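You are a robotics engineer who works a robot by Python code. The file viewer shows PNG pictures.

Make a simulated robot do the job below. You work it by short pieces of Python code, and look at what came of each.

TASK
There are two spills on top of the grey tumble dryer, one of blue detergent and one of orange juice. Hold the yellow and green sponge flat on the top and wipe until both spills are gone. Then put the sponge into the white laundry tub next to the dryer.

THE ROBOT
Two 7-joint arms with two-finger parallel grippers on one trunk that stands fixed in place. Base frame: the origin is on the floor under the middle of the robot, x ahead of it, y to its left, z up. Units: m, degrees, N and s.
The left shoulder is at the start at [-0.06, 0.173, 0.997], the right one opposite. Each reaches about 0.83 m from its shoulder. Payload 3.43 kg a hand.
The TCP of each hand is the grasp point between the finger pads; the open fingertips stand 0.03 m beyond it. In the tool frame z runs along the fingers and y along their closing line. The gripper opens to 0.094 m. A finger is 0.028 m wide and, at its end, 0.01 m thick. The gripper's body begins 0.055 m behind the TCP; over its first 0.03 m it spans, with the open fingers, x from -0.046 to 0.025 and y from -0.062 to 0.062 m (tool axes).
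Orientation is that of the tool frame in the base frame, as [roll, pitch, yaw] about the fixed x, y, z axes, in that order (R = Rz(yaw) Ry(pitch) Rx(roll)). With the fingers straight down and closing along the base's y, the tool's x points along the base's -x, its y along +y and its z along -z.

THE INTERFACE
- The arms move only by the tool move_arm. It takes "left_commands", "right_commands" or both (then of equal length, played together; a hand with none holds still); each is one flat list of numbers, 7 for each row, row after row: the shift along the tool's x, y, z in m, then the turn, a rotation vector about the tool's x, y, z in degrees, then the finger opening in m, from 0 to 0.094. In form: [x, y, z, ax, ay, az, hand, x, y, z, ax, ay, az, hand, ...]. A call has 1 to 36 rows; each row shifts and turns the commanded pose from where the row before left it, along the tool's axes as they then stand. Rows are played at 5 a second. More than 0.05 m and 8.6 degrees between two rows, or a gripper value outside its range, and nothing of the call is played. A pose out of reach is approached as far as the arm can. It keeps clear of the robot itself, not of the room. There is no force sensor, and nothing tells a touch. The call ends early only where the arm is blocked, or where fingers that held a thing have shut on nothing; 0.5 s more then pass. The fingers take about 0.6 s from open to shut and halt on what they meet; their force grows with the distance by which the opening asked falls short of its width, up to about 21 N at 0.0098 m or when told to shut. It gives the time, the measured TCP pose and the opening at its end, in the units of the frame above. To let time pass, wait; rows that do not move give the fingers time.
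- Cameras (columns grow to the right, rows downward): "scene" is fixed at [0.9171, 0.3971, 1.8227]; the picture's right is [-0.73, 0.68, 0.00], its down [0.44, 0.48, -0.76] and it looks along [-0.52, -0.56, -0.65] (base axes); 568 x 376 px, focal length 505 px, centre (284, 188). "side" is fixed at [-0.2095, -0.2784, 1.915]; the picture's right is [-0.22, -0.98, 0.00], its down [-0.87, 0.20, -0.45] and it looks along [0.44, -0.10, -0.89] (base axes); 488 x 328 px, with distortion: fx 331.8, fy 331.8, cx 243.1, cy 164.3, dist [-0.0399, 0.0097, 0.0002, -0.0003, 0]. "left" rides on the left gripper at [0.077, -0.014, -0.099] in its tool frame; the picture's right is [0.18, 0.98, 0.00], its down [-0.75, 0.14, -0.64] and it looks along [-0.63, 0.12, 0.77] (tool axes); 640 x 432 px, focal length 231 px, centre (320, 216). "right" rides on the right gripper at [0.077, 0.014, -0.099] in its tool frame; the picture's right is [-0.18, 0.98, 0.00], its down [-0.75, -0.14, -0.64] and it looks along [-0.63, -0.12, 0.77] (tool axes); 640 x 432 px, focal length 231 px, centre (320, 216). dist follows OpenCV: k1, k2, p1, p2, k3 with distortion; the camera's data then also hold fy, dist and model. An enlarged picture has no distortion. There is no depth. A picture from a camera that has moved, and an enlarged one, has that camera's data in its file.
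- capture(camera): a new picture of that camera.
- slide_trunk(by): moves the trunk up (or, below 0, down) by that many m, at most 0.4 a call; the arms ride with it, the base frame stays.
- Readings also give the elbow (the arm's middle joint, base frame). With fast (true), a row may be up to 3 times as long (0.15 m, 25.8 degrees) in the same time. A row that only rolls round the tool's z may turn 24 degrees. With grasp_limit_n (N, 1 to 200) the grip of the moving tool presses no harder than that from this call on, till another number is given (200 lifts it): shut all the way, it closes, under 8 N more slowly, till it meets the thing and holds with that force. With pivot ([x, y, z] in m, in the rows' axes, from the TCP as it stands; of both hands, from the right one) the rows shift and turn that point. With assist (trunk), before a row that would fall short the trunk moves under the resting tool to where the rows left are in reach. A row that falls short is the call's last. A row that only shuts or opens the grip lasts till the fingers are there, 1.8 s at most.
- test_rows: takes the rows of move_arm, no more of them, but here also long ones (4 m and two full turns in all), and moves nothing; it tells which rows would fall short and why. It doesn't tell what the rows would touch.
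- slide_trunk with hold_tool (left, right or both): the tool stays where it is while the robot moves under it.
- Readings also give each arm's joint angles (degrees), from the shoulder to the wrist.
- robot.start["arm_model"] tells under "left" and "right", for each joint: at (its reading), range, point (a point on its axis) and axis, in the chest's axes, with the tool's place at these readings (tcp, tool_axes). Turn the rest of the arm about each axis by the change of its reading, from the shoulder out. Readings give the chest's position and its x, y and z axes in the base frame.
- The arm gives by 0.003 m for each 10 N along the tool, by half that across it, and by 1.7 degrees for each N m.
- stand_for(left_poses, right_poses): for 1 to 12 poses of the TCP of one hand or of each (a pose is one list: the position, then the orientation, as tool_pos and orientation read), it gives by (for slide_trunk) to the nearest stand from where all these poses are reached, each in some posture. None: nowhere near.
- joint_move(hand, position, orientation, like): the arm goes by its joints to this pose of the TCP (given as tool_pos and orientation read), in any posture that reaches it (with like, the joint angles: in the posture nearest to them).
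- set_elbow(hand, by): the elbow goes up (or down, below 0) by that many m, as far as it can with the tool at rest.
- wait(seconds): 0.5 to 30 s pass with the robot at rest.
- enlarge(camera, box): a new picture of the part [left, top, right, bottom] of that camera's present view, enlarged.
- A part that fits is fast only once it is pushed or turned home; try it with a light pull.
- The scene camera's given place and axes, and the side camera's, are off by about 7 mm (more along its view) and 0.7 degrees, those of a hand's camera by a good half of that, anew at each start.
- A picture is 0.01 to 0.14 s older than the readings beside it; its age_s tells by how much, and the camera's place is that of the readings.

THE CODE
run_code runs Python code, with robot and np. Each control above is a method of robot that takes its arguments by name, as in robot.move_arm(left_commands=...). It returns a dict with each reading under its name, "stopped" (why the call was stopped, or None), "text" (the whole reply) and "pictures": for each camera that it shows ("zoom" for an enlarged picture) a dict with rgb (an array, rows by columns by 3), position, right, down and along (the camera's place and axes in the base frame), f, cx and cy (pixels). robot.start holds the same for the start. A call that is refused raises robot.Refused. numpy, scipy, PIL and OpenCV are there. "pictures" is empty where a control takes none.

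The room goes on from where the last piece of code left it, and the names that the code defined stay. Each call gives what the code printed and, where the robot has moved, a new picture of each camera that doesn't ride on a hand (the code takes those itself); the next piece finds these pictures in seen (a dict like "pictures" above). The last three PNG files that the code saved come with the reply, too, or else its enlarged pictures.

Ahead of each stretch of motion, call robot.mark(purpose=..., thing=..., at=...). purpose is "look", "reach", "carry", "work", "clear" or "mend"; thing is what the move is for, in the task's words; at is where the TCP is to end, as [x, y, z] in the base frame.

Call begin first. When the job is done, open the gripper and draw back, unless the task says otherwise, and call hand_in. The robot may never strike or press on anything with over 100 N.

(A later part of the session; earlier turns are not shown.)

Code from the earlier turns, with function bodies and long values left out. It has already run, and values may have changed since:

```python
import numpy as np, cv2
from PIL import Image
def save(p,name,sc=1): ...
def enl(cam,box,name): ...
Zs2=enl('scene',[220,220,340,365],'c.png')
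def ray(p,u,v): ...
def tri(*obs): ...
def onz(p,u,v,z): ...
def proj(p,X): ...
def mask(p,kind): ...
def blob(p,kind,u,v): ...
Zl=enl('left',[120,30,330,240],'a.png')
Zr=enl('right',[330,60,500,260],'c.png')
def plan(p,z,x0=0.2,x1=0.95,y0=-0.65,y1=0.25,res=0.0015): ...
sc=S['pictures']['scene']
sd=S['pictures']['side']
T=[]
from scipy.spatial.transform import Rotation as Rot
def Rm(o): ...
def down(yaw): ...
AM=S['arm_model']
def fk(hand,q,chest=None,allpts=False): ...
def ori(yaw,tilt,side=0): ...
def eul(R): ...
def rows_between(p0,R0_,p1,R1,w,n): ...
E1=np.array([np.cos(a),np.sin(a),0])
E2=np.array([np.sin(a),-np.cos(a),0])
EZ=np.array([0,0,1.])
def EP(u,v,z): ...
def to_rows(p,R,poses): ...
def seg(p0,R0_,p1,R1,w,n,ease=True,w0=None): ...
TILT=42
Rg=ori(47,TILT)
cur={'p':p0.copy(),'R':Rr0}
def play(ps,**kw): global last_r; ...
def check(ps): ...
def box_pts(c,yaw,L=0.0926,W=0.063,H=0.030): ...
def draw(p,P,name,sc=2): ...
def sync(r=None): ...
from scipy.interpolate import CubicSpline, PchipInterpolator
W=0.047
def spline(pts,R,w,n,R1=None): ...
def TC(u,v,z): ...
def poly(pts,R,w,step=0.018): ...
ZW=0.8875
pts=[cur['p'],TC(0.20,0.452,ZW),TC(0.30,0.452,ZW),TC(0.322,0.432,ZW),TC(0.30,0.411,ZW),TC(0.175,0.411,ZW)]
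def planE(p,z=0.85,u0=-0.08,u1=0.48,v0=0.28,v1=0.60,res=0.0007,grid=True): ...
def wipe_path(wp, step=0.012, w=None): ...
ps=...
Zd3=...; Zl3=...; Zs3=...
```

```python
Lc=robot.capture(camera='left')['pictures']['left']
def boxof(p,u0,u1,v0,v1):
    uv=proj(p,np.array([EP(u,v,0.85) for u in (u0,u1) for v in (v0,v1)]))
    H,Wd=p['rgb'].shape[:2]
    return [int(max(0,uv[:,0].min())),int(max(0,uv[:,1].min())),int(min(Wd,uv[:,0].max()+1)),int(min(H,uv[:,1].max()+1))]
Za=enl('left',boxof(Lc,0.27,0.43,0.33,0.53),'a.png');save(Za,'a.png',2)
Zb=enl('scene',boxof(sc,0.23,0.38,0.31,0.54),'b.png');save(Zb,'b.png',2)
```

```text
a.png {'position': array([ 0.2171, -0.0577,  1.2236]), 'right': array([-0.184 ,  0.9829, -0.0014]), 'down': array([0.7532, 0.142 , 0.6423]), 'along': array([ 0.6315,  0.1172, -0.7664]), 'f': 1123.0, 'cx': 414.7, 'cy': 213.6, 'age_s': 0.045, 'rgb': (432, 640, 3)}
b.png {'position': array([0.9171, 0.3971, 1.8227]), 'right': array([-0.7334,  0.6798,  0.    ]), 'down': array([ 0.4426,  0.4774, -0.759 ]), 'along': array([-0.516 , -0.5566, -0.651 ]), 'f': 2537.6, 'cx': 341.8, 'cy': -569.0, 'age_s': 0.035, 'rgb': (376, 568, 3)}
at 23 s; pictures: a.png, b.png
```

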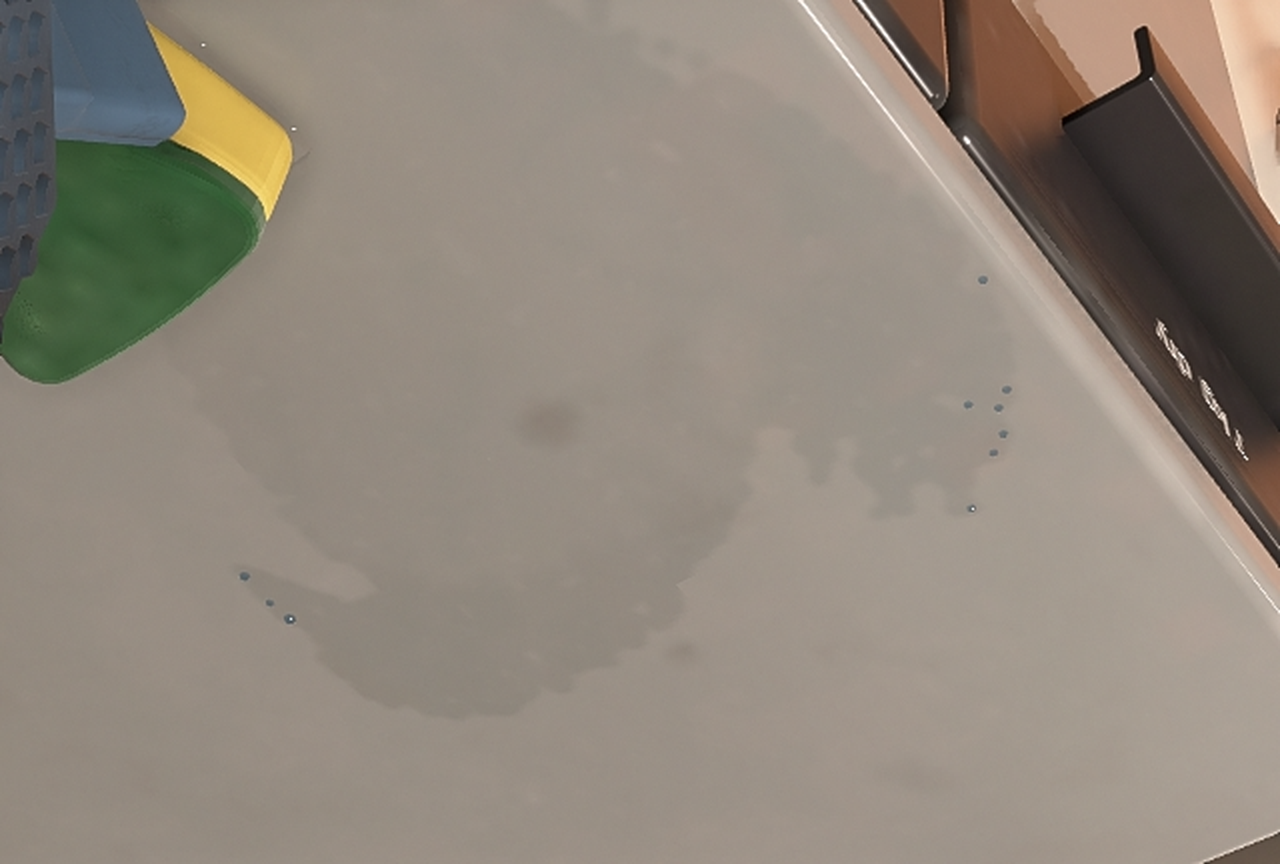

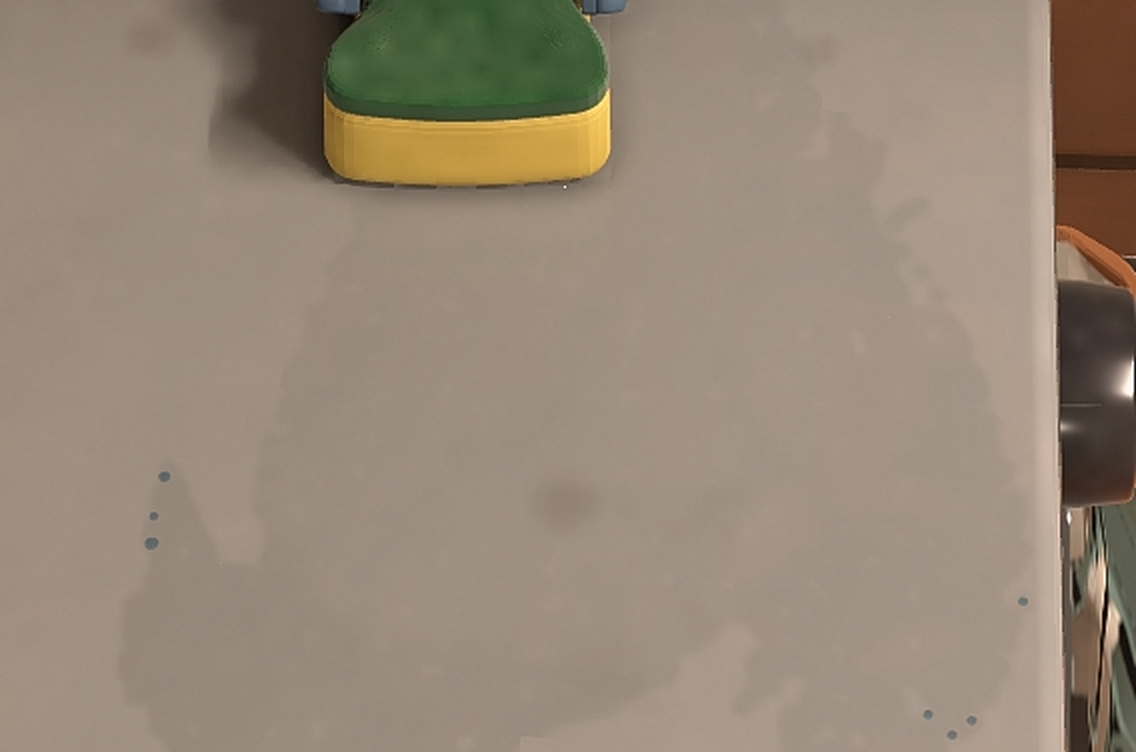

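```python
from scipy.optimize import least_squares
def ik(p,R,q0,st=None):
    q0=np.array(q0,float)
    def f(q):
        pp,RR=fk('right',q,st)
        return np.r_[(pp-p)*1000,np.degrees((R.inv()*Rot.from_matrix(RR)).as_rotvec())*3,(q-q0)*0.02]
    rg=np.array(AM['right']['range'])
    s=least_squares(f,np.clip(q0,rg[:,0]+.1,rg[:,1]-.1),bounds=(rg[:,0],rg[:,1]));return s.x
def segd(P,a,b):
    t=np.clip((P-a)@(b-a)/((b-a)@(b-a)),0,1);return np.linalg.norm(P-(a+t[:,None]*(b-a)),axis=1)
lp=np.array(last_r['left_tool_pos']);lR=Rm(last_r['left_orientation'])
LP=lp+lR.apply([[x,-0.057,0.03] for x in (-.014,.014)]+[[x,-0.064,z] for x in (-.014,.014) for z in (0,-0.03)]+[[x,-0.062,-0.055] for x in (-0.046,0.025)])
for u,v,y in [(0.235,0.359,56),(0.30,0.36,56),(0.35,0.385,53),(0.372,0.358,56),(0.372,0.358,65),(0.372,0.362,75),(0.372,0.365,85)]:
    p=EP(u,v,0.90)-0.010*np.array([np.cos(np.radians(y)),np.sin(np.radians(y)),0])
    q=ik(p,ori(y,TILT),last_r['right_joint angles']);pts=fk('right',q,allpts=True)
    print(u,v,y,q.round(0),segd(LP,pts[4],pts[5]).round(3))
```

```text
0.235 0.359 56 [ 21.  23.  29. 112.  15.  18. -74.] [0.108 0.117 0.114 0.128 0.119 0.13  0.148 0.145]
0.3 0.36 56 [  6.  30.  19. 101.  10.  19. -64.] [0.084 0.099 0.084 0.095 0.095 0.102 0.11  0.116]
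0.35 0.385 53 [ -2.  37.  12.  87.   7.  23. -57.] [0.085 0.102 0.077 0.083 0.091 0.093 0.092 0.104]
0.372 0.358 56 [ -6.  39.  12.  86.   6.  24. -56.] [0.067 0.086 0.057 0.063 0.074 0.074 0.074 0.086]
0.372 0.358 65 [ -1.  42.  18.  80.   4.  32. -64.] [0.085 0.102 0.076 0.082 0.091 0.093 0.09  0.106]
0.372 0.362 75 [  2.  46.  22.  71.   3.  44. -72.] [0.101 0.117 0.094 0.1   0.107 0.11  0.106 0.124]
0.372 0.365 85 [  2.  52.  24.  60.   1.  56. -80.] [0.108 0.121 0.102 0.109 0.114 0.12  0.117 0.136]
at 23 s; pictures: none, as the robot has not moved
```

```python
def ctr(u,v,z,y): return EP(u,v,z)-0.010*np.array([np.cos(np.radians(y)),np.sin(np.radians(y)),0])
def hop(u,v,y,n=8,h=0.020,z=None):
    A=ctr(u,v,z or ZW,y);d=A-cur['p'];d[2]=0
    return spline([cur['p'],cur['p']+0.07*d+0.75*h*EZ,cur['p']+0.5*d+h*EZ,A-0.05*d+0.75*h*EZ,A],cur['R'],W,n,ori(y,TILT))
def then(ps,fn,*a,**k):
    keep=dict(cur);cur['p'],cur['R']=ps[-1][0],ps[-1][1]
    o=fn(*a,**k);cur.update(keep);return ps+o
ps=hop(0.368,0.350,68,9)
ps=then(ps,wipe_path,[[0.382,0.40,ZW,62],[0.385,0.47,ZW,53],[0.365,0.515,ZW,48],[0.30,0.517,ZW,47],[0.215,0.49,ZW,47]],0.0135)
if check(ps) and len(ps)<=36:
    robot.mark(purpose='work',thing='blue detergent spill',at=[float(x) for x in ps[-1][0]])
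    r=play(ps)
    Zg=enl('right',[200,60,440,250],'c.png')
    Za=enl('left',boxof(Lc,0.25,0.45,0.33,0.55),'a.png');save(Za,'a.png',2)
    Zb=enl('scene',boxof(sc,0.17,0.38,0.31,0.58),'b.png');save(Zb,'b.png',2)
```

```text
34 0.03945465450220042 3.6466117310055384 every row is in reach
time: 30.4
left_tool_pos: [0.2934, -0.0432, 1.1231]
left_orientation: [180.0, 0.0, 180.0]
left_width: 0.094
left_joint angles: [-49.5, 21.5, -2.0, 76.2, -19.0, 91.4, 47.1]
left_elbow: [0.0845, 0.1654, 1.2868]
right_tool_pos: [0.501, -0.1849, 0.8892]
right_orientation: [-179.8, 42.6, -132.9]
right_width: 0.0494
right_joint angles: [27.6, 30.7, 26.9, 92.4, 11.1, 26.8, -72.6]
right_elbow: [0.149, -0.3338, 1.1853]
right joints allow a turn about the tool's z of: [280.0, -150.0]
trunk travel left (down, up): [-0.274, 0.062]
chest position: [-0.0902, 0.0002, 1.0008]
chest axes: [[0.989, 0.0, -0.148], [0.0, 1.0, -0.0001], [0.148, 0.0001, 0.989]]
stopped None err [ 0.0028 -0.0006  0.0017] [ 0.1327 -0.6001 -0.0729]
c.png {'position': array([ 0.4045, -0.2659,  0.9108]), 'right': array([-0.6276,  0.769 ,  0.1218]), 'down': array([ 0.1842, -0.0053,  0.9829]), 'along': array([ 0.7564,  0.6393, -0.1383]), 'f': 526.0, 'cx': 320.0, 'cy': 354.7, 'age_s': 0.037, 'rgb': (432, 640, 3)}
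a.png {'position': array([ 0.2171, -0.0578,  1.2236]), 'right': array([-0.184 ,  0.9829, -0.0013]), 'down': array([0.7532, 0.1419, 0.6423]), 'along': array([ 0.6316,  0.1173, -0.7664]), 'f': 961.0, 'cx': 419.7, 'cy': 216.0, 'age_s': 0.03, 'rgb': (432, 640, 3)}
b.png {'position': array([0.9171, 0.3971, 1.8227]), 'right': array([-0.7334,  0.6798,  0.    ]), 'down': array([ 0.4426,  0.4774, -0.759 ]), 'along': array([-0.516 , -0.5566, -0.651 ]), 'f': 2172.3, 'cx': 374.4, 'cy': -433.0, 'age_s': 0.021, 'rgb': (376, 568, 3)}
at 30 s; pictures: scene, side, c.png, a.png, b.png
```

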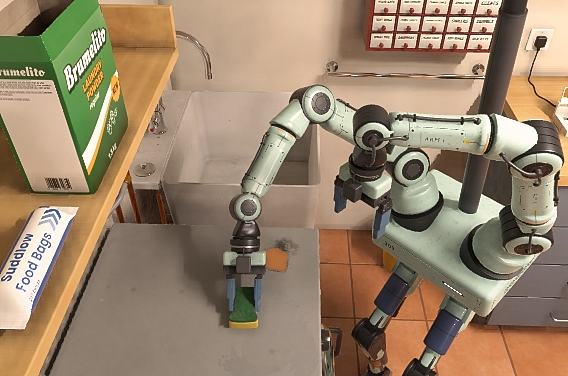

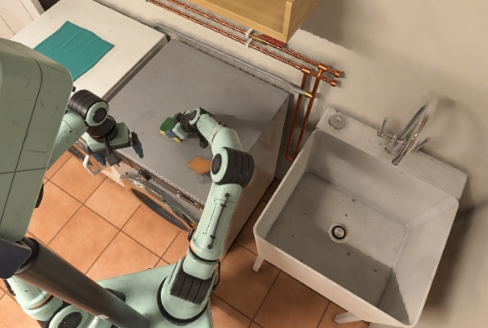

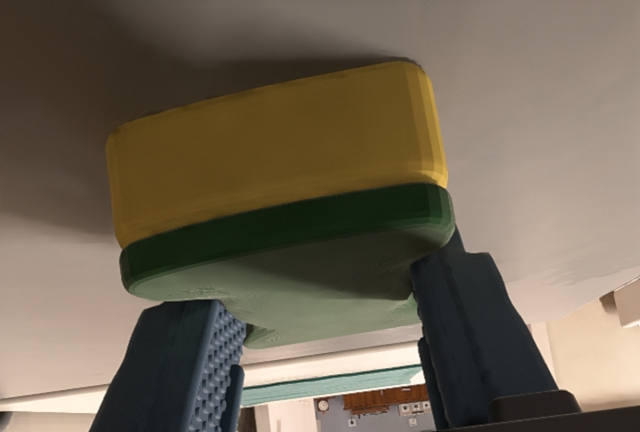

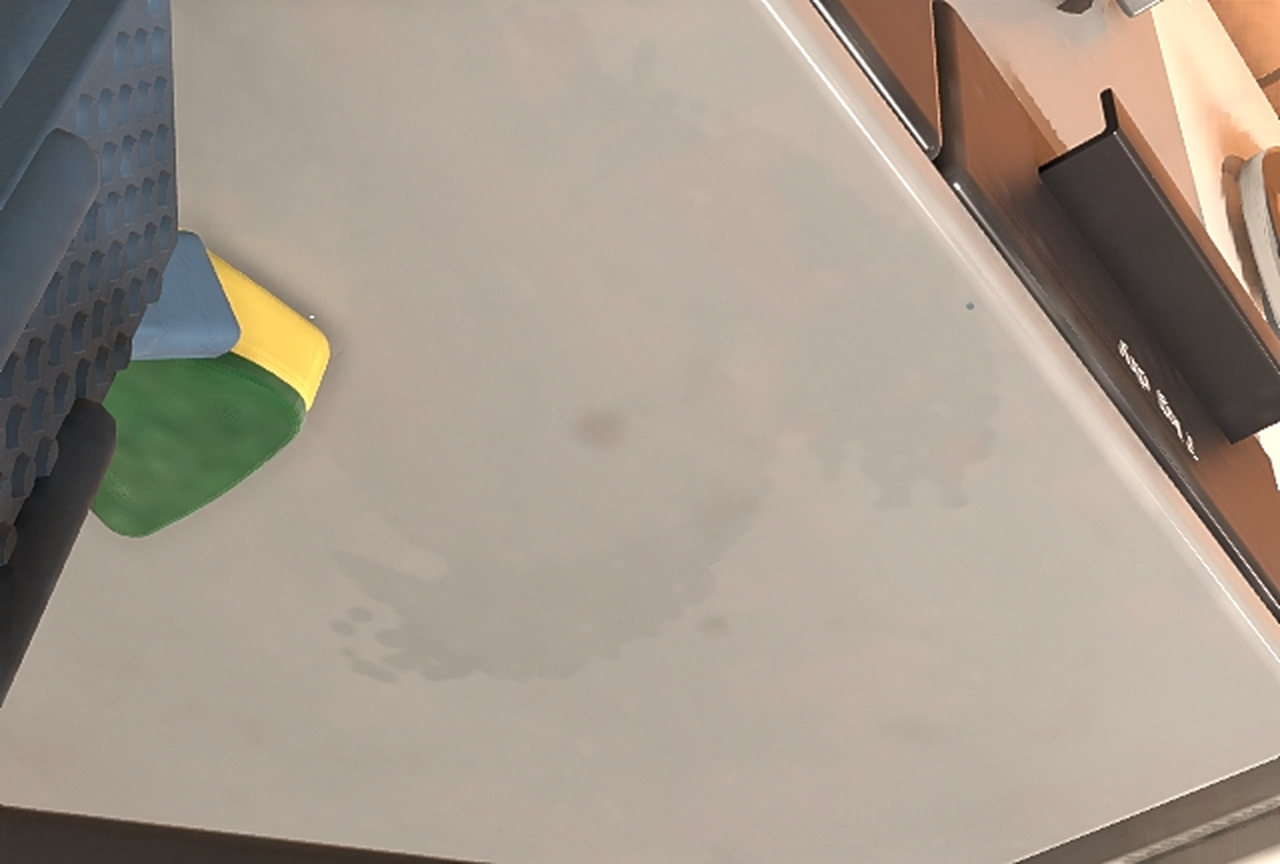

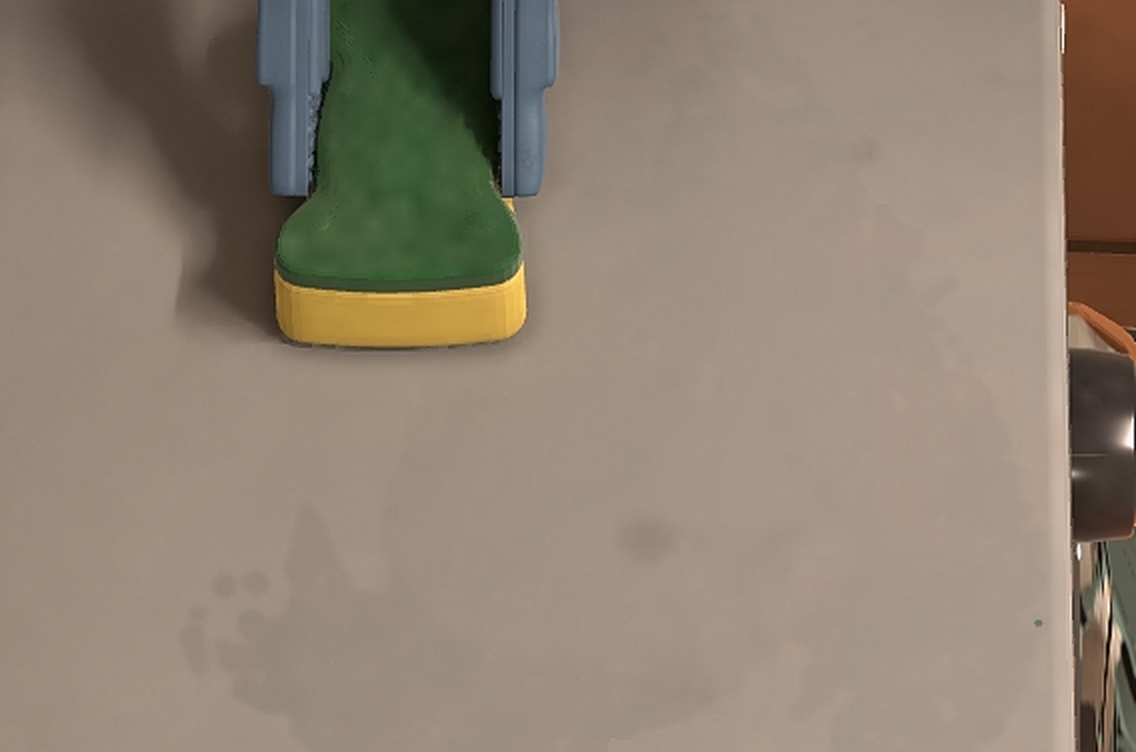

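```python
ps1=hop(0.056,0.368,47,10)
ps=then(ps1,wipe_path,[[0.056,0.42,ZW,47],[0.058,0.47,ZW,47],[0.065,0.515,ZW,47]],0.008)
q=last_r['right_joint angles']
for i,(p,R,w) in enumerate(ps):
    q=ik(p,R,q)
    if i%3==0: print(i,q.round(0))
if check(ps) and len(ps)<=36:
    robot.mark(purpose='work',thing='orange juice spill',at=[float(x) for x in ps[-1][0]])
    r=play(ps)
    Zg=enl('right',[200,60,440,250],'a.png')
    Zs3=enl('scene',[190,205,330,320],'b.png')
    Zl3=robot.enlarge(camera='left',box=[70,0,290,200])['pictures']['zoom']
    Zd3=robot.enlarge(camera='side',box=[150,110,270,210])['pictures']['zoom']
    Image.fromarray(np.hstack([planE(p,u1=0.25) for p in (Zs3,Zl3,Zd3)])).save('p.png')
```

```text
0 [ 27.  30.  27.  93.  11.  27. -72.]
3 [ 39.  20.  34. 108.  19.  24. -81.]
6 [  62.    5.   45.  128.   48.   26. -113.]
9 [  65.    4.   44.  134.   59.   27. -128.]
12 [  64.    7.   42.  130.   52.   27. -122.]
15 [  62.    9.   40.  125.   45.   28. -116.]
18 [  60.   12.   38.  119.   40.   30. -112.]
21 [  58.   15.   36.  114.   35.   32. -107.]
24 [  55.   18.   34.  108.   31.   34. -104.]
27 [  52.   21.   32.  103.   28.   36. -100.]
29 0.03581600240939238 2.248991783197472e-14 every row is in reach
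time: 36.9
left_tool_pos: [0.2929, -0.043, 1.1233]
left_orientation: [180.0, 0.0, 180.0]
left_width: 0.094
left_joint angles: [-49.5, 21.4, -2.0, 76.4, -19.0, 91.3, 47.2]
left_elbow: [0.086, 0.1646, 1.2916]
right_tool_pos: [0.4143, -0.3102, 0.8891]
right_orientation: [179.5, 42.4, -133.2]
right_width: 0.0492
right_joint angles: [52.9, 22.2, 32.7, 100.3, 25.5, 37.3, -98.1]
right_elbow: [0.0809, -0.3722, 1.2125]
right joints allow a turn about the tool's z of: [290.0, -140.0]
trunk travel left (down, up): [-0.274, 0.062]
chest position: [-0.0905, 0.0004, 1.0012]
chest axes: [[0.9891, 0.0, -0.1472], [0.0, 1.0, -0.0003], [0.1472, 0.0003, 0.9891]]
stopped None err [0.0001 0.0008 0.0016] [-0.3657 -0.4006  0.1464]
a.png {'position': array([ 0.3183, -0.3936,  0.91  ]), 'right': array([-0.6273,  0.7677,  0.1304]), 'down': array([ 0.1938, -0.0083,  0.981 ]), 'along': array([ 0.7543,  0.6407, -0.1435]), 'f': 526.0, 'cx': 320.0, 'cy': 354.7, 'age_s': 0.041, 'rgb': (432, 640, 3)}
b.png {'position': array([0.9171, 0.3971, 1.8227]), 'right': array([-0.7334,  0.6798,  0.    ]), 'down': array([ 0.4426,  0.4774, -0.759 ]), 'along': array([-0.516 , -0.5566, -0.651 ]), 'f': 1650.6, 'cx': 362.5, 'cy': -55.6, 'age_s': 0.024, 'rgb': (376, 568, 3)}
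at 37 s; pictures: scene, side, a.png, b.png, p.png
```

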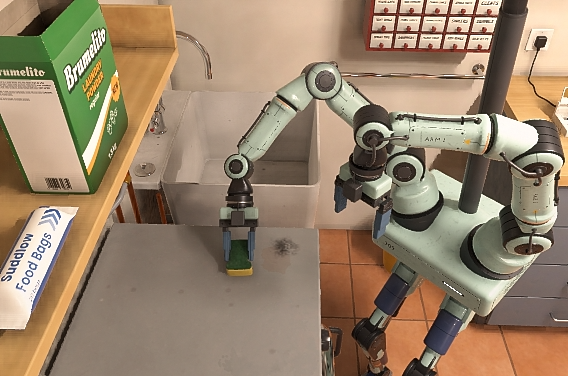

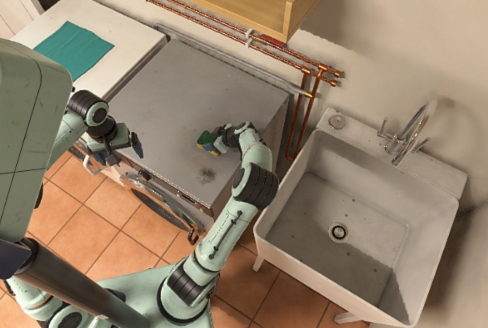

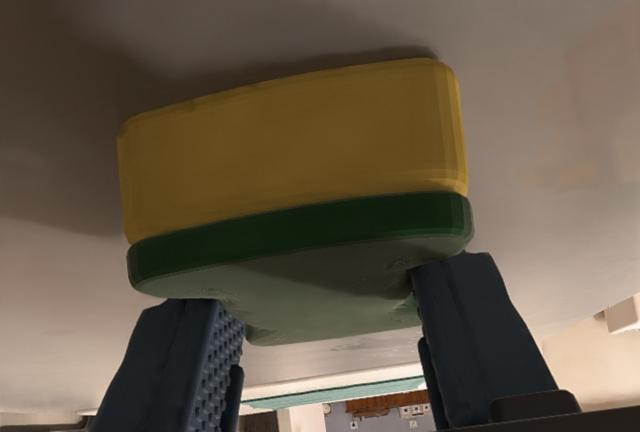

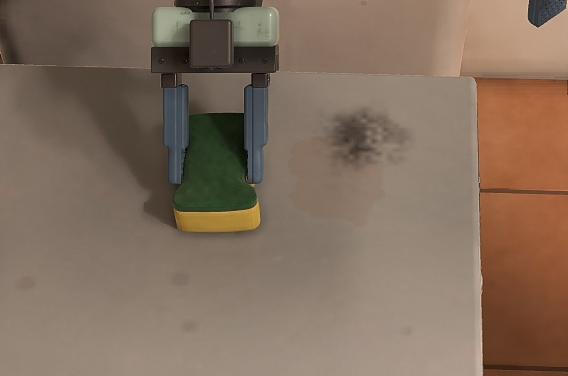

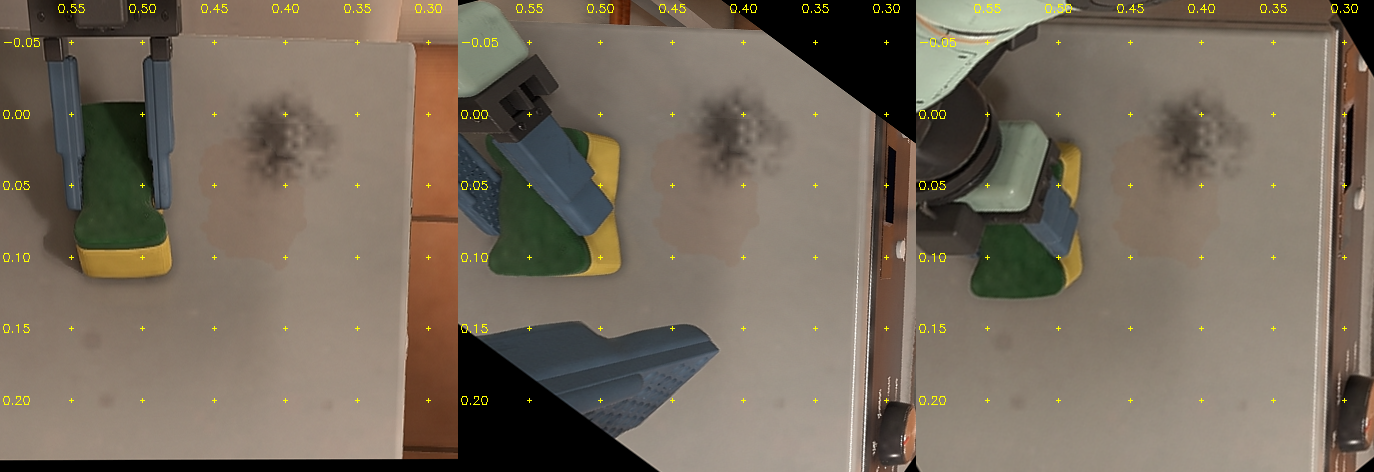

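```python
Za=enl('left',boxof(Lc,-0.02,0.14,0.35,0.52),'a.png');save(Za,'a.png',2)
Zb=enl('scene',boxof(sc,0.15,0.38,0.31,0.58),'b.png');save(Zb,'b.png',2)
Zc=enl('scene',boxof(sc,-0.03,0.16,0.33,0.60),'c.png');save(Zc,'c.png',2)
def patch(p,u0,u1,v0,v1): return planE(p,u0=u0,u1=u1,v0=v0,v1=v1,grid=False).reshape(-1,3).mean(0)
print(patch(Za,.06,.09,.41,.44)/patch(Za,.112,.125,.41,.44),patch(Zc,.06,.09,.41,.44)/patch(Zc,.112,.125,.41,.44))
```

```text
a.png {'position': array([ 0.2166, -0.0576,  1.2237]), 'right': array([-0.184 ,  0.9829, -0.0015]), 'down': array([0.7528, 0.142 , 0.6427]), 'along': array([ 0.632 ,  0.1172, -0.7661]), 'f': 598.5, 'cx': 692.5, 'cy': 532.9, 'age_s': 0.034, 'rgb': (432, 640, 3)}
b.png {'position': array([0.9171, 0.3971, 1.8227]), 'right': array([-0.7334,  0.6798,  0.    ]), 'down': array([ 0.4426,  0.4774, -0.759 ]), 'along': array([-0.516 , -0.5566, -0.651 ]), 'f': 2132.8, 'cx': 372.7, 'cy': -418.2, 'age_s': 0.024, 'rgb': (376, 568, 3)}
c.png {'position': array([0.9171, 0.3971, 1.8227]), 'right': array([-0.7334,  0.6798,  0.    ]), 'down': array([ 0.4426,  0.4774, -0.759 ]), 'along': array([-0.516 , -0.5566, -0.651 ]), 'f': 2515.3, 'cx': 413.5, 'cy': -183.2, 'age_s': 0.024, 'rgb': (376, 568, 3)}
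[1.0043 0.9509 0.9243] [1.0117 0.9532 0.9269]
at 37 s; pictures: a.png, b.png, c.png
```

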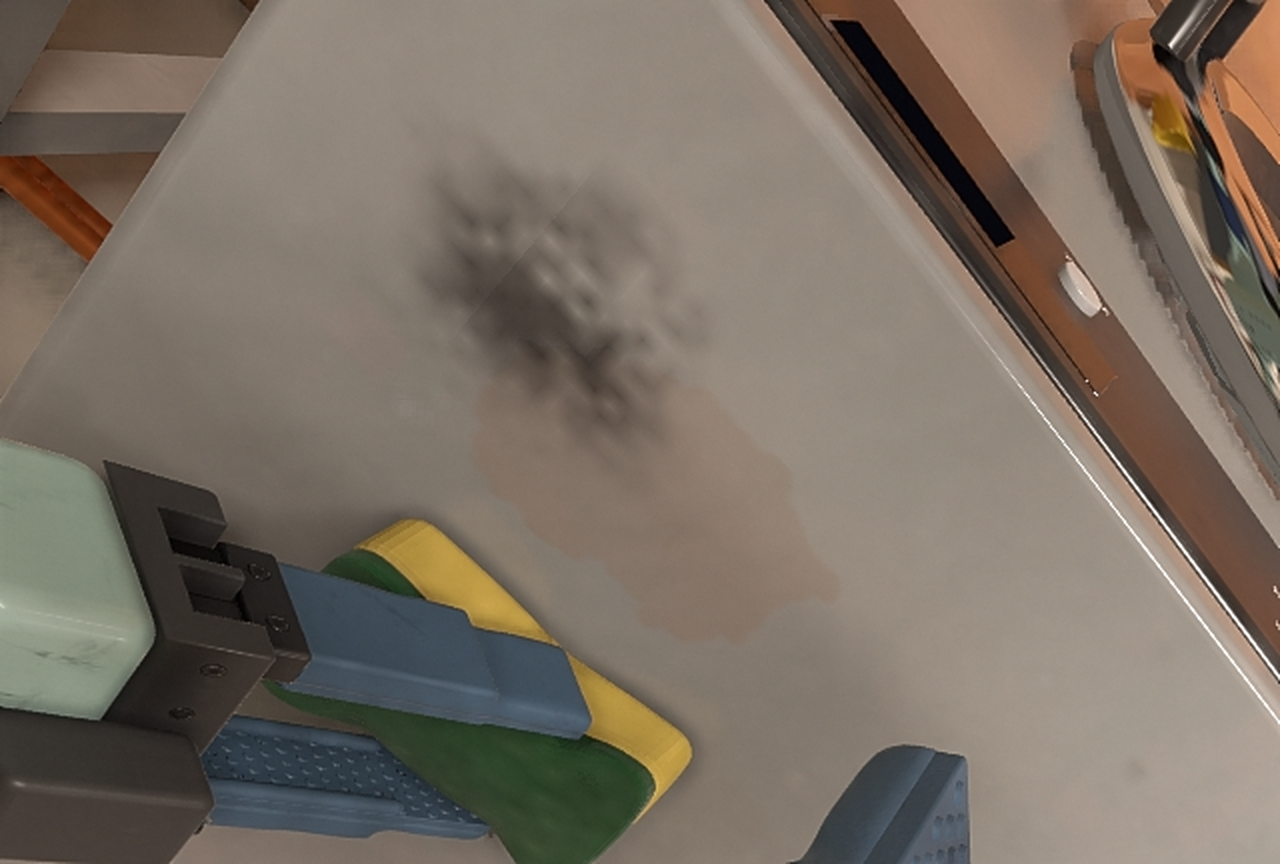

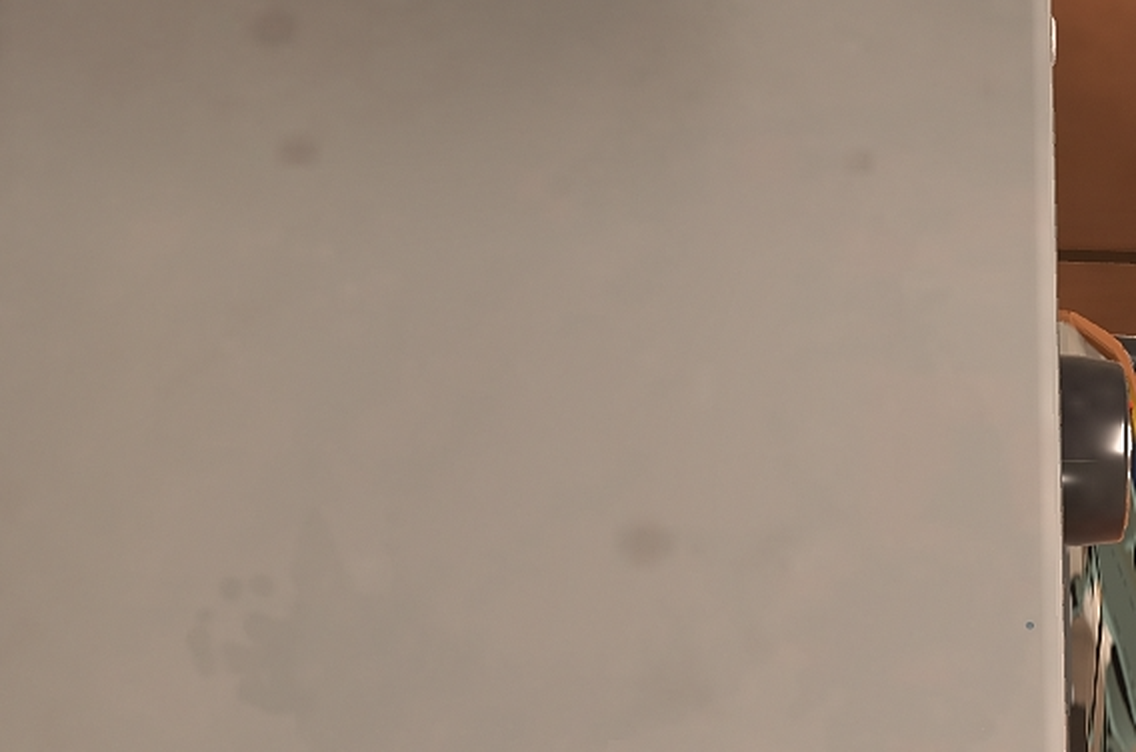

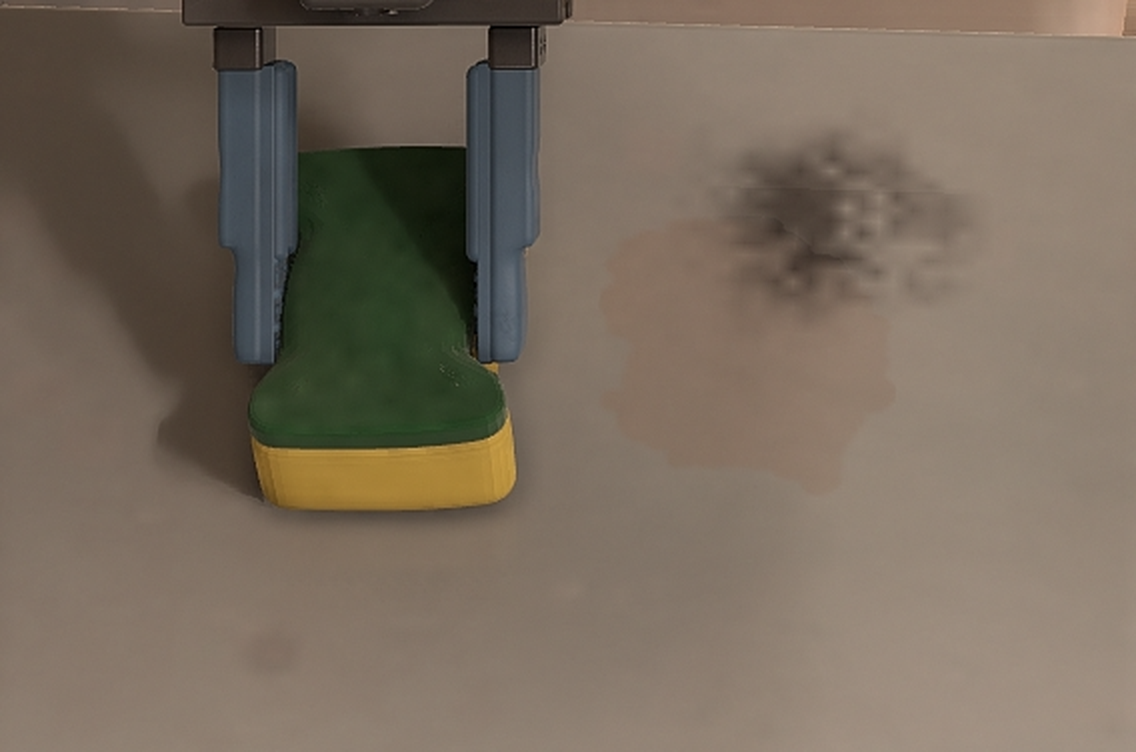

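```python
F1=np.array([.7071,.7071,0]);F2=np.array([.7071,-.7071,0])
def FP(a,b,z): return a*F1+b*F2+z*EZ
tap=tri((sc,527/2.5,195/2.5),(sd,1185/3,490/3));print('tap',tap,tap[0]@F1,tap[0]@F2)
print([(round(t@F1,3),round(t@F2,3)) for t in T])
wall=[]
for z,ins in ((0.86,0.015),(0.8,0.02),(0.75,0.025),(0.7,0.03),(0.65,0.035),(0.6,0.04)):
    a0,a1,b0,b1=-0.765+ins,-0.213-ins,0.309+ins,0.783-ins
    for s in np.linspace(0,1,40):
        wall+=[FP(a0+(a1-a0)*s,b0,z),FP(a0+(a1-a0)*s,b1,z),FP(a0,b0+(b1-b0)*s,z),FP(a1,b0+(b1-b0)*s,z)]
wall=np.array(wall)
def clear(q,st=None):
    pts=fk('right',q,st,allpts=True);p,R=fk('right',q,st);cam=p+R@[0.077,0.014,-0.099]
    return [round(float(x),3) for x in (segd(wall,pts[4],pts[5]).min(),segd(wall,pts[5],pts[7]).min(),np.linalg.norm(wall-cam,axis=1).min())]
for y,a_,b_ in [(47,-0.35,0.47),(20,-0.36,0.50),(0,-0.36,0.53),(0,-0.35,0.56),(-20,-0.36,0.57),(-45,-0.38,0.58),(-45,-0.38,0.61),(-70,-0.44,0.53)]:
    P=FP(a_,b_,0.612);R=ori(y,TILT);up=P+[0,0,0.33]
    ps=seg(cur['p'],cur['R'],up,R,W,10,False)+seg(up,R,P,R,W,7,False)
    q=last_r['right_joint angles'];cl=[]
    for p,RR,w in ps: q=ik(p,RR,q);cl.append(clear(q))
    print(y,P,q.round(0),np.min(cl[10:],0),robot.test_rows(right_commands=to_rows(cur['p'],cur['R'],ps))['text'])
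```

```text
tap (array([ 0.1192, -0.8055,  1.0578]), [0.0042, 0.0042]) -0.485334213580984 0.6538544884559422
[(np.float64(-0.211), np.float64(0.78)), (np.float64(-0.215), np.float64(0.308)), (np.float64(-0.765), np.float64(0.309)), (np.float64(-0.767), np.float64(0.793))]
47 [ 0.0849 -0.5798  0.612 ] [  89.   63.   15.   66.   26.   64. -151.] [0.089 0.098 0.116] every row is in reach
20 [ 0.099  -0.6081  0.612 ] [  92.   60.   15.   75.   46.   51. -146.] [0.074 0.108 0.093] every row is in reach
0 [ 0.1202 -0.6293  0.612 ] [  92.   58.   17.   82.   65.   38. -147.] [0.071 0.1   0.09 ] every row is in reach
0 [ 0.1485 -0.6435  0.612 ] [  90.   60.   19.   77.   60.   37. -140.] [0.087 0.098 0.119] every row is in reach
-20 [ 0.1485 -0.6576  0.612 ] [  91.   57.   22.   86.   92.   26. -156.] [0.081 0.108 0.109] every row is in reach
-45 [ 0.1414 -0.6788  0.612 ] [  74.   53.    1.   92.  139.   32. -165.] [0.1   0.11  0.113] every row is in reach
-45 [ 0.1626 -0.7     0.612 ] [  72.   55.    1.   85.  135.   28. -160.] [0.118 0.128 0.118] every row is in reach
-70 [ 0.0636 -0.6859  0.612 ] [  63.   53.  -17.  100.  162.   38. -155.] [0.073 0.073 0.082] every row is in reach
at 37 s; pictures: scene, side
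```

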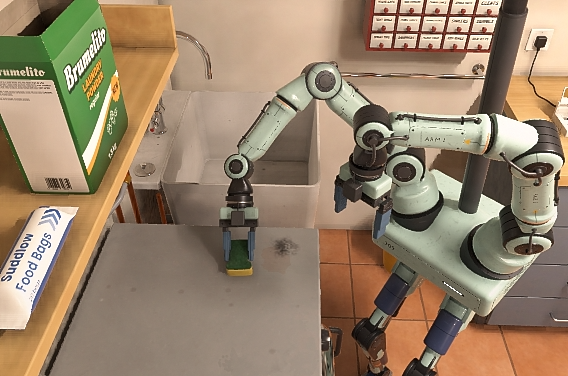

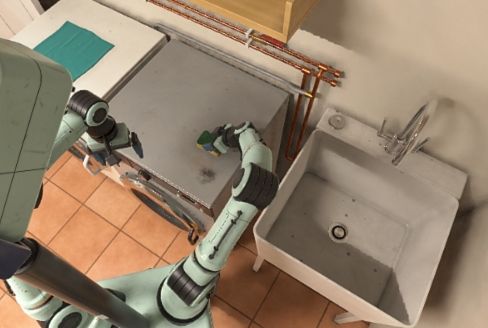

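```python
ps=wipe_path([[0.058,0.47,ZW,47],[0.056,0.42,ZW,47],[0.056,0.385,ZW,47]],0.012)
UP=FP(-0.35,0.49,0.935)
def carry():
    p=cur['p'];d=UP-p;d[2]=0
    return spline([p,p+0.02*d+0.03*EZ,p+0.2*d+0.062*EZ,p+0.75*d+0.066*EZ,UP],cur['R'],W,14,ori(45,TILT))
if check(then(ps,carry)):
    robot.mark(purpose='work',thing='orange juice spill',at=[float(x) for x in ps[-1][0]])
    r=play(ps)
    ps=carry()
    if r['stopped'] is None and check(ps):
        robot.mark(purpose='carry',thing='yellow and green sponge',at=[float(x) for x in UP])
        r=play(ps)
    R2=robot.capture(camera='right')['pictures']['right'];save(R2,'r.png',2)
    Zb=enl('scene',boxof(sc,-0.06,0.38,0.30,0.70),'b.png');save(Zb,'b.png',2)
    Zt=enl('side',[250,130,420,290],'c.png');save(Zt,'c.png',2)
    print(patch(Zb,.06,.09,.41,.44)/patch(Zb,.112,.125,.41,.44))
```

```text
25 0.05126973237155728 0.22252093395631645 every row is in reach
time: 39.6
left_tool_pos: [0.2934, -0.0434, 1.1231]
left_orientation: [180.0, 0.0, 180.0]
left_width: 0.094
left_joint angles: [-49.5, 21.4, -2.0, 76.4, -19.0, 91.3, 47.2]
left_elbow: [0.086, 0.1646, 1.2916]
right_tool_pos: [0.3126, -0.2315, 0.8893]
right_orientation: [-180.0, 42.0, -133.1]
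right_width: 0.0493
right_joint angles: [66.6, 5.7, 44.9, 130.8, 53.1, 27.1, -123.0]
right_elbow: [0.0265, -0.3258, 1.2697]
right joints allow a turn about the tool's z of: [300.0, -160.0]
trunk travel left (down, up): [-0.274, 0.062]
chest position: [-0.0892, -0.0002, 1.0019]
chest axes: [[0.989, 0.0, -0.1476], [0.0, 1.0, 0.0], [0.1476, 0.0, 0.989]]
stopped None err [-0.0003 -0.0026  0.0018] [0.0669 0.     0.0743]
14 0.05126973237155728 0.22252093395631645 every row is in reach
Traceback (most recent call last):
  File "code24", line 13, in <module>
    r=play(ps)
  File "code10", line 7, in play
    r=robot.move_arm(right_commands=to_rows(cur['p'],cur['R'],ps),**kw)
Refused: row 7 steps farther than a row can; nothing moved
at 40 s; pictures: scene, side
```

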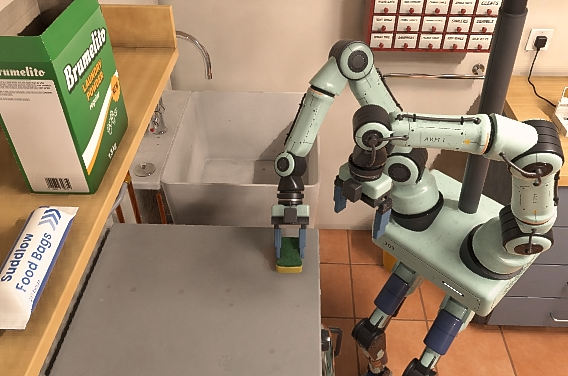

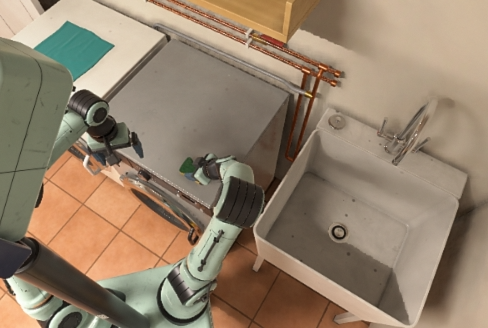

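```python
p=cur['p'];d=UP-p;d[2]=0
ps=spline([p,p+0.02*d+0.03*EZ,p+0.2*d+0.062*EZ,p+0.75*d+0.066*EZ,UP],cur['R'],W,16,ori(45,TILT))
if check(ps):
    robot.mark(purpose='carry',thing='yellow and green sponge',at=[float(x) for x in UP])
    r=play(ps)
    R2=robot.capture(camera='right')['pictures']['right'];save(R2,'r.png',2)
    Zb=enl('scene',boxof(sc,-0.06,0.38,0.30,0.70),'b.png');save(Zb,'b.png',2)
    Zt=enl('side',[250,130,420,290],'c.png');save(Zt,'c.png',2)
    print(patch(Zb,.06,.09,.41,.44)/patch(Zb,.112,.125,.41,.44))
```

```text
16 0.04495104667226279 0.19509032201612872 every row is in reach
time: 43.2
left_tool_pos: [0.2934, -0.0434, 1.1231]
left_orientation: [180.0, 0.0, 180.0]
left_width: 0.094
left_joint angles: [-49.5, 21.5, -2.0, 76.2, -19.0, 91.4, 47.1]
left_elbow: [0.083, 0.1676, 1.2871]
right_tool_pos: [0.0985, -0.5937, 0.9344]
right_orientation: [179.7, 41.9, -135.0]
right_width: 0.0489
right_joint angles: [94.1, 22.8, 14.7, 77.2, 31.6, 89.0, -137.1]
right_elbow: [-0.0312, -0.4191, 1.2083]
right joints allow a turn about the tool's z of: [320.0, -40.0]
trunk travel left (down, up): [-0.274, 0.062]
chest position: [-0.0895, -0.0002, 1.0]
chest axes: [[0.989, 0.0, -0.1482], [0.0, 1.0, 0.0001], [0.1482, -0.0001, 0.989]]
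stopped None err [-0.0005  0.0003 -0.0006] [-0.3     0.1     0.0003]
b.png {'position': array([0.9171, 0.3971, 1.8227]), 'right': array([-0.7334,  0.6798,  0.    ]), 'down': array([ 0.4426,  0.4774, -0.759 ]), 'along': array([-0.516 , -0.5566, -0.651 ]), 'f': 1257.1, 'cx': 402.3, 'cy': -92.1, 'age_s': 0.028, 'rgb': (376, 568, 3)}
c.png {'position': array([-0.2095, -0.2784,  1.915 ]), 'right': array([-0.2211, -0.9753,  0.    ]), 'down': array([-0.8687,  0.1969, -0.4546]), 'along': array([ 0.4434, -0.1005, -0.8907]), 'f': 668.9, 'cx': 55.6, 'cy': 69.9, 'age_s': 0.036, 'rgb': (327, 488, 3)}
[1.007  0.9798 0.9666]
at 43 s; pictures: scene, side, r.png, b.png, c.png
```

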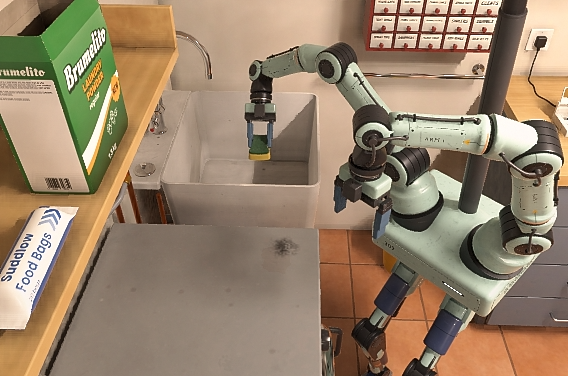

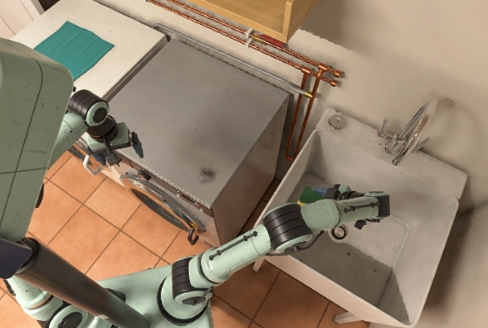

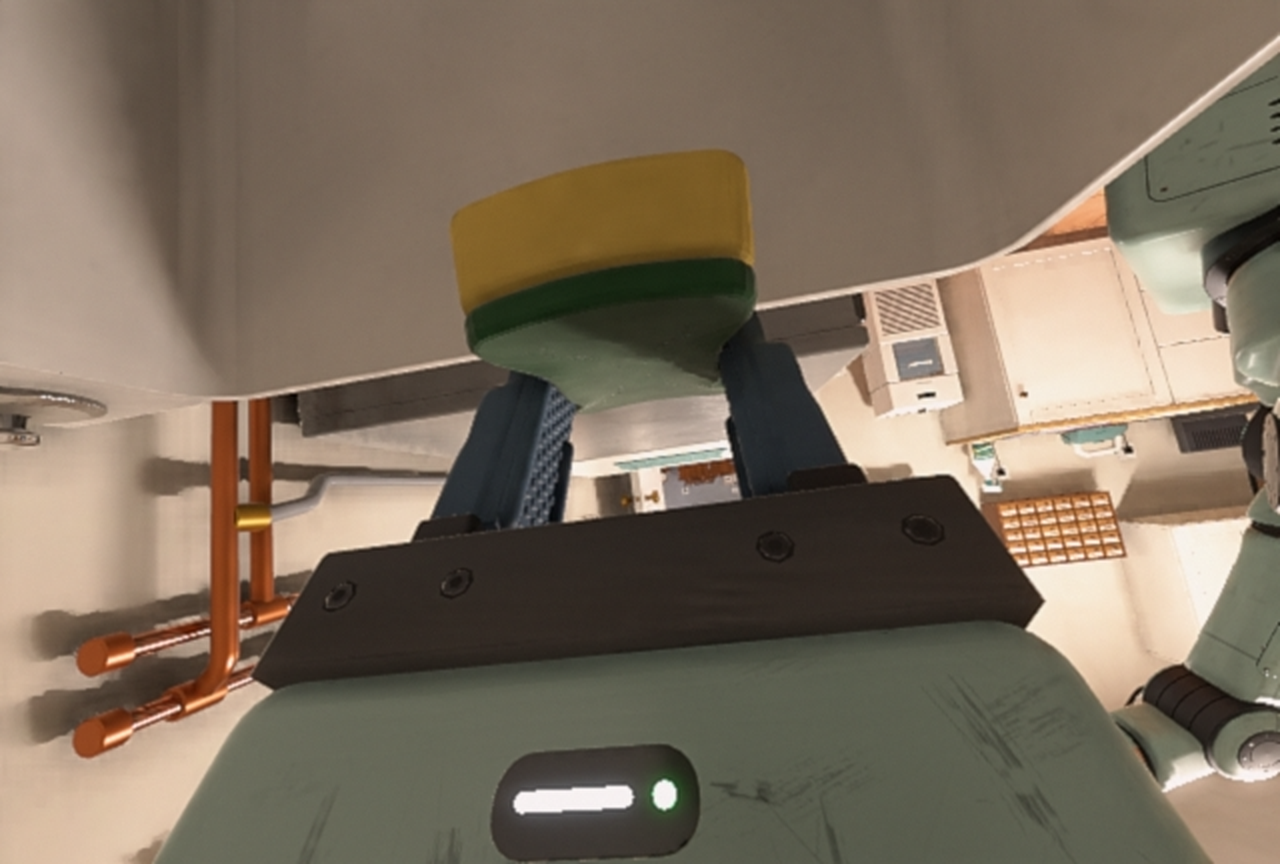

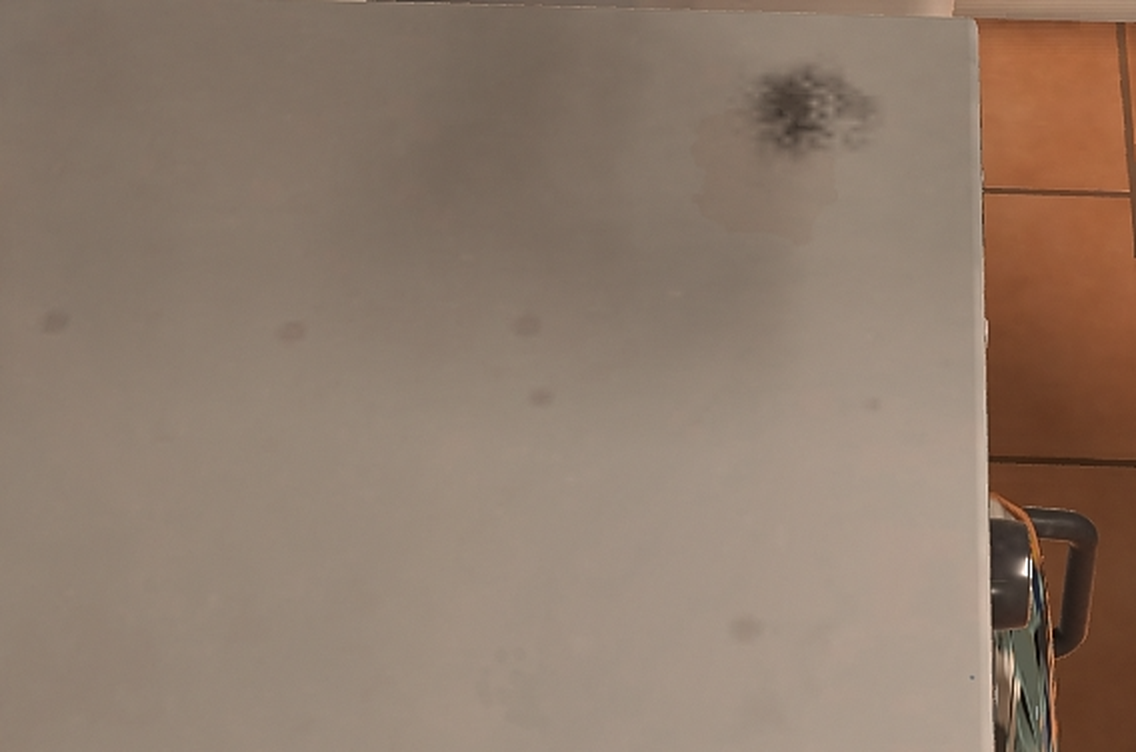

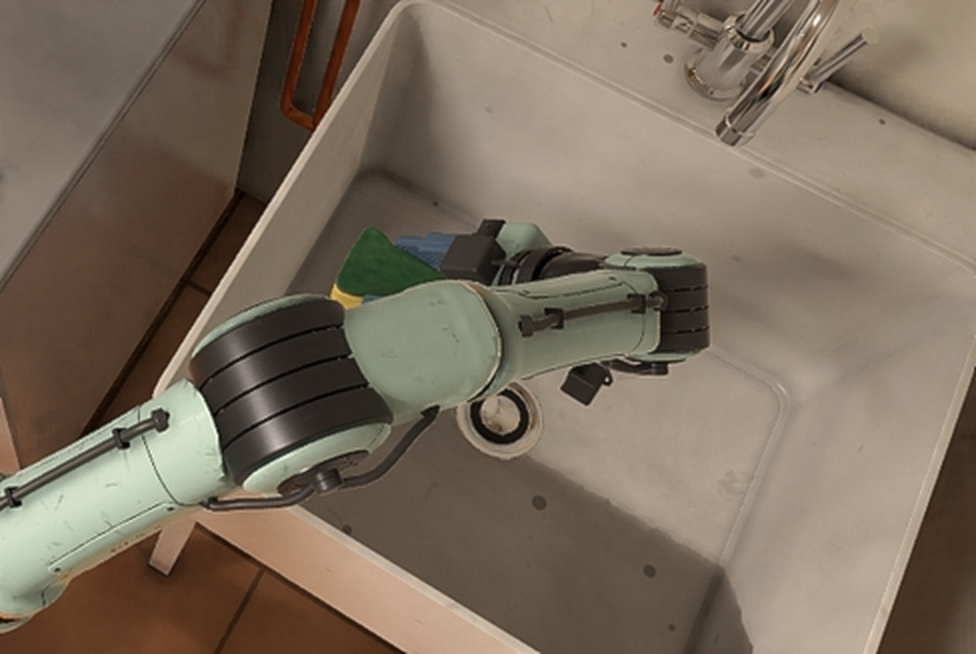

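```python
Zq=enl('scene',[190,135,320,195],'a.png');save(Zq,'a.png',2)
for z in (0.55,0.57,0.59):
    print(z,[ (proj(Zq,onz(Zt,u/2,v/2,z))[0]*2).round() for u,v in [(650,571),(668,628),(538,502)]])
Zt2=enl('side',[330,200,430,300],'c.png');save(Zt2,'c.png',2)
```

```text
a.png {'position': array([0.9171, 0.3971, 1.8227]), 'right': array([-0.7334,  0.6798,  0.    ]), 'down': array([ 0.4426,  0.4774, -0.759 ]), 'along': array([-0.516 , -0.5566, -0.651 ]), 'f': 2205.8, 'cx': 410.7, 'cy': 288.5, 'age_s': 0.028, 'rgb': (376, 568, 3)}
0.55 [array([629., 401.]), array([721., 357.]), array([603., 569.])]
0.57 [array([642., 374.]), array([733., 330.]), array([617., 540.])]
0.59 [array([655., 346.]), array([746., 303.]), array([631., 510.])]
c.png {'position': array([-0.2095, -0.2784,  1.915 ]), 'right': array([-0.2211, -0.9753,  0.    ]), 'down': array([-0.8687,  0.1969, -0.4546]), 'along': array([ 0.4434, -0.1005, -0.8907]), 'f': 1062.1, 'cx': -200.4, 'cy': -114.7, 'age_s': 0.036, 'rgb': (327, 488, 3)}
at 43 s; pictures: a.png, c.png
```

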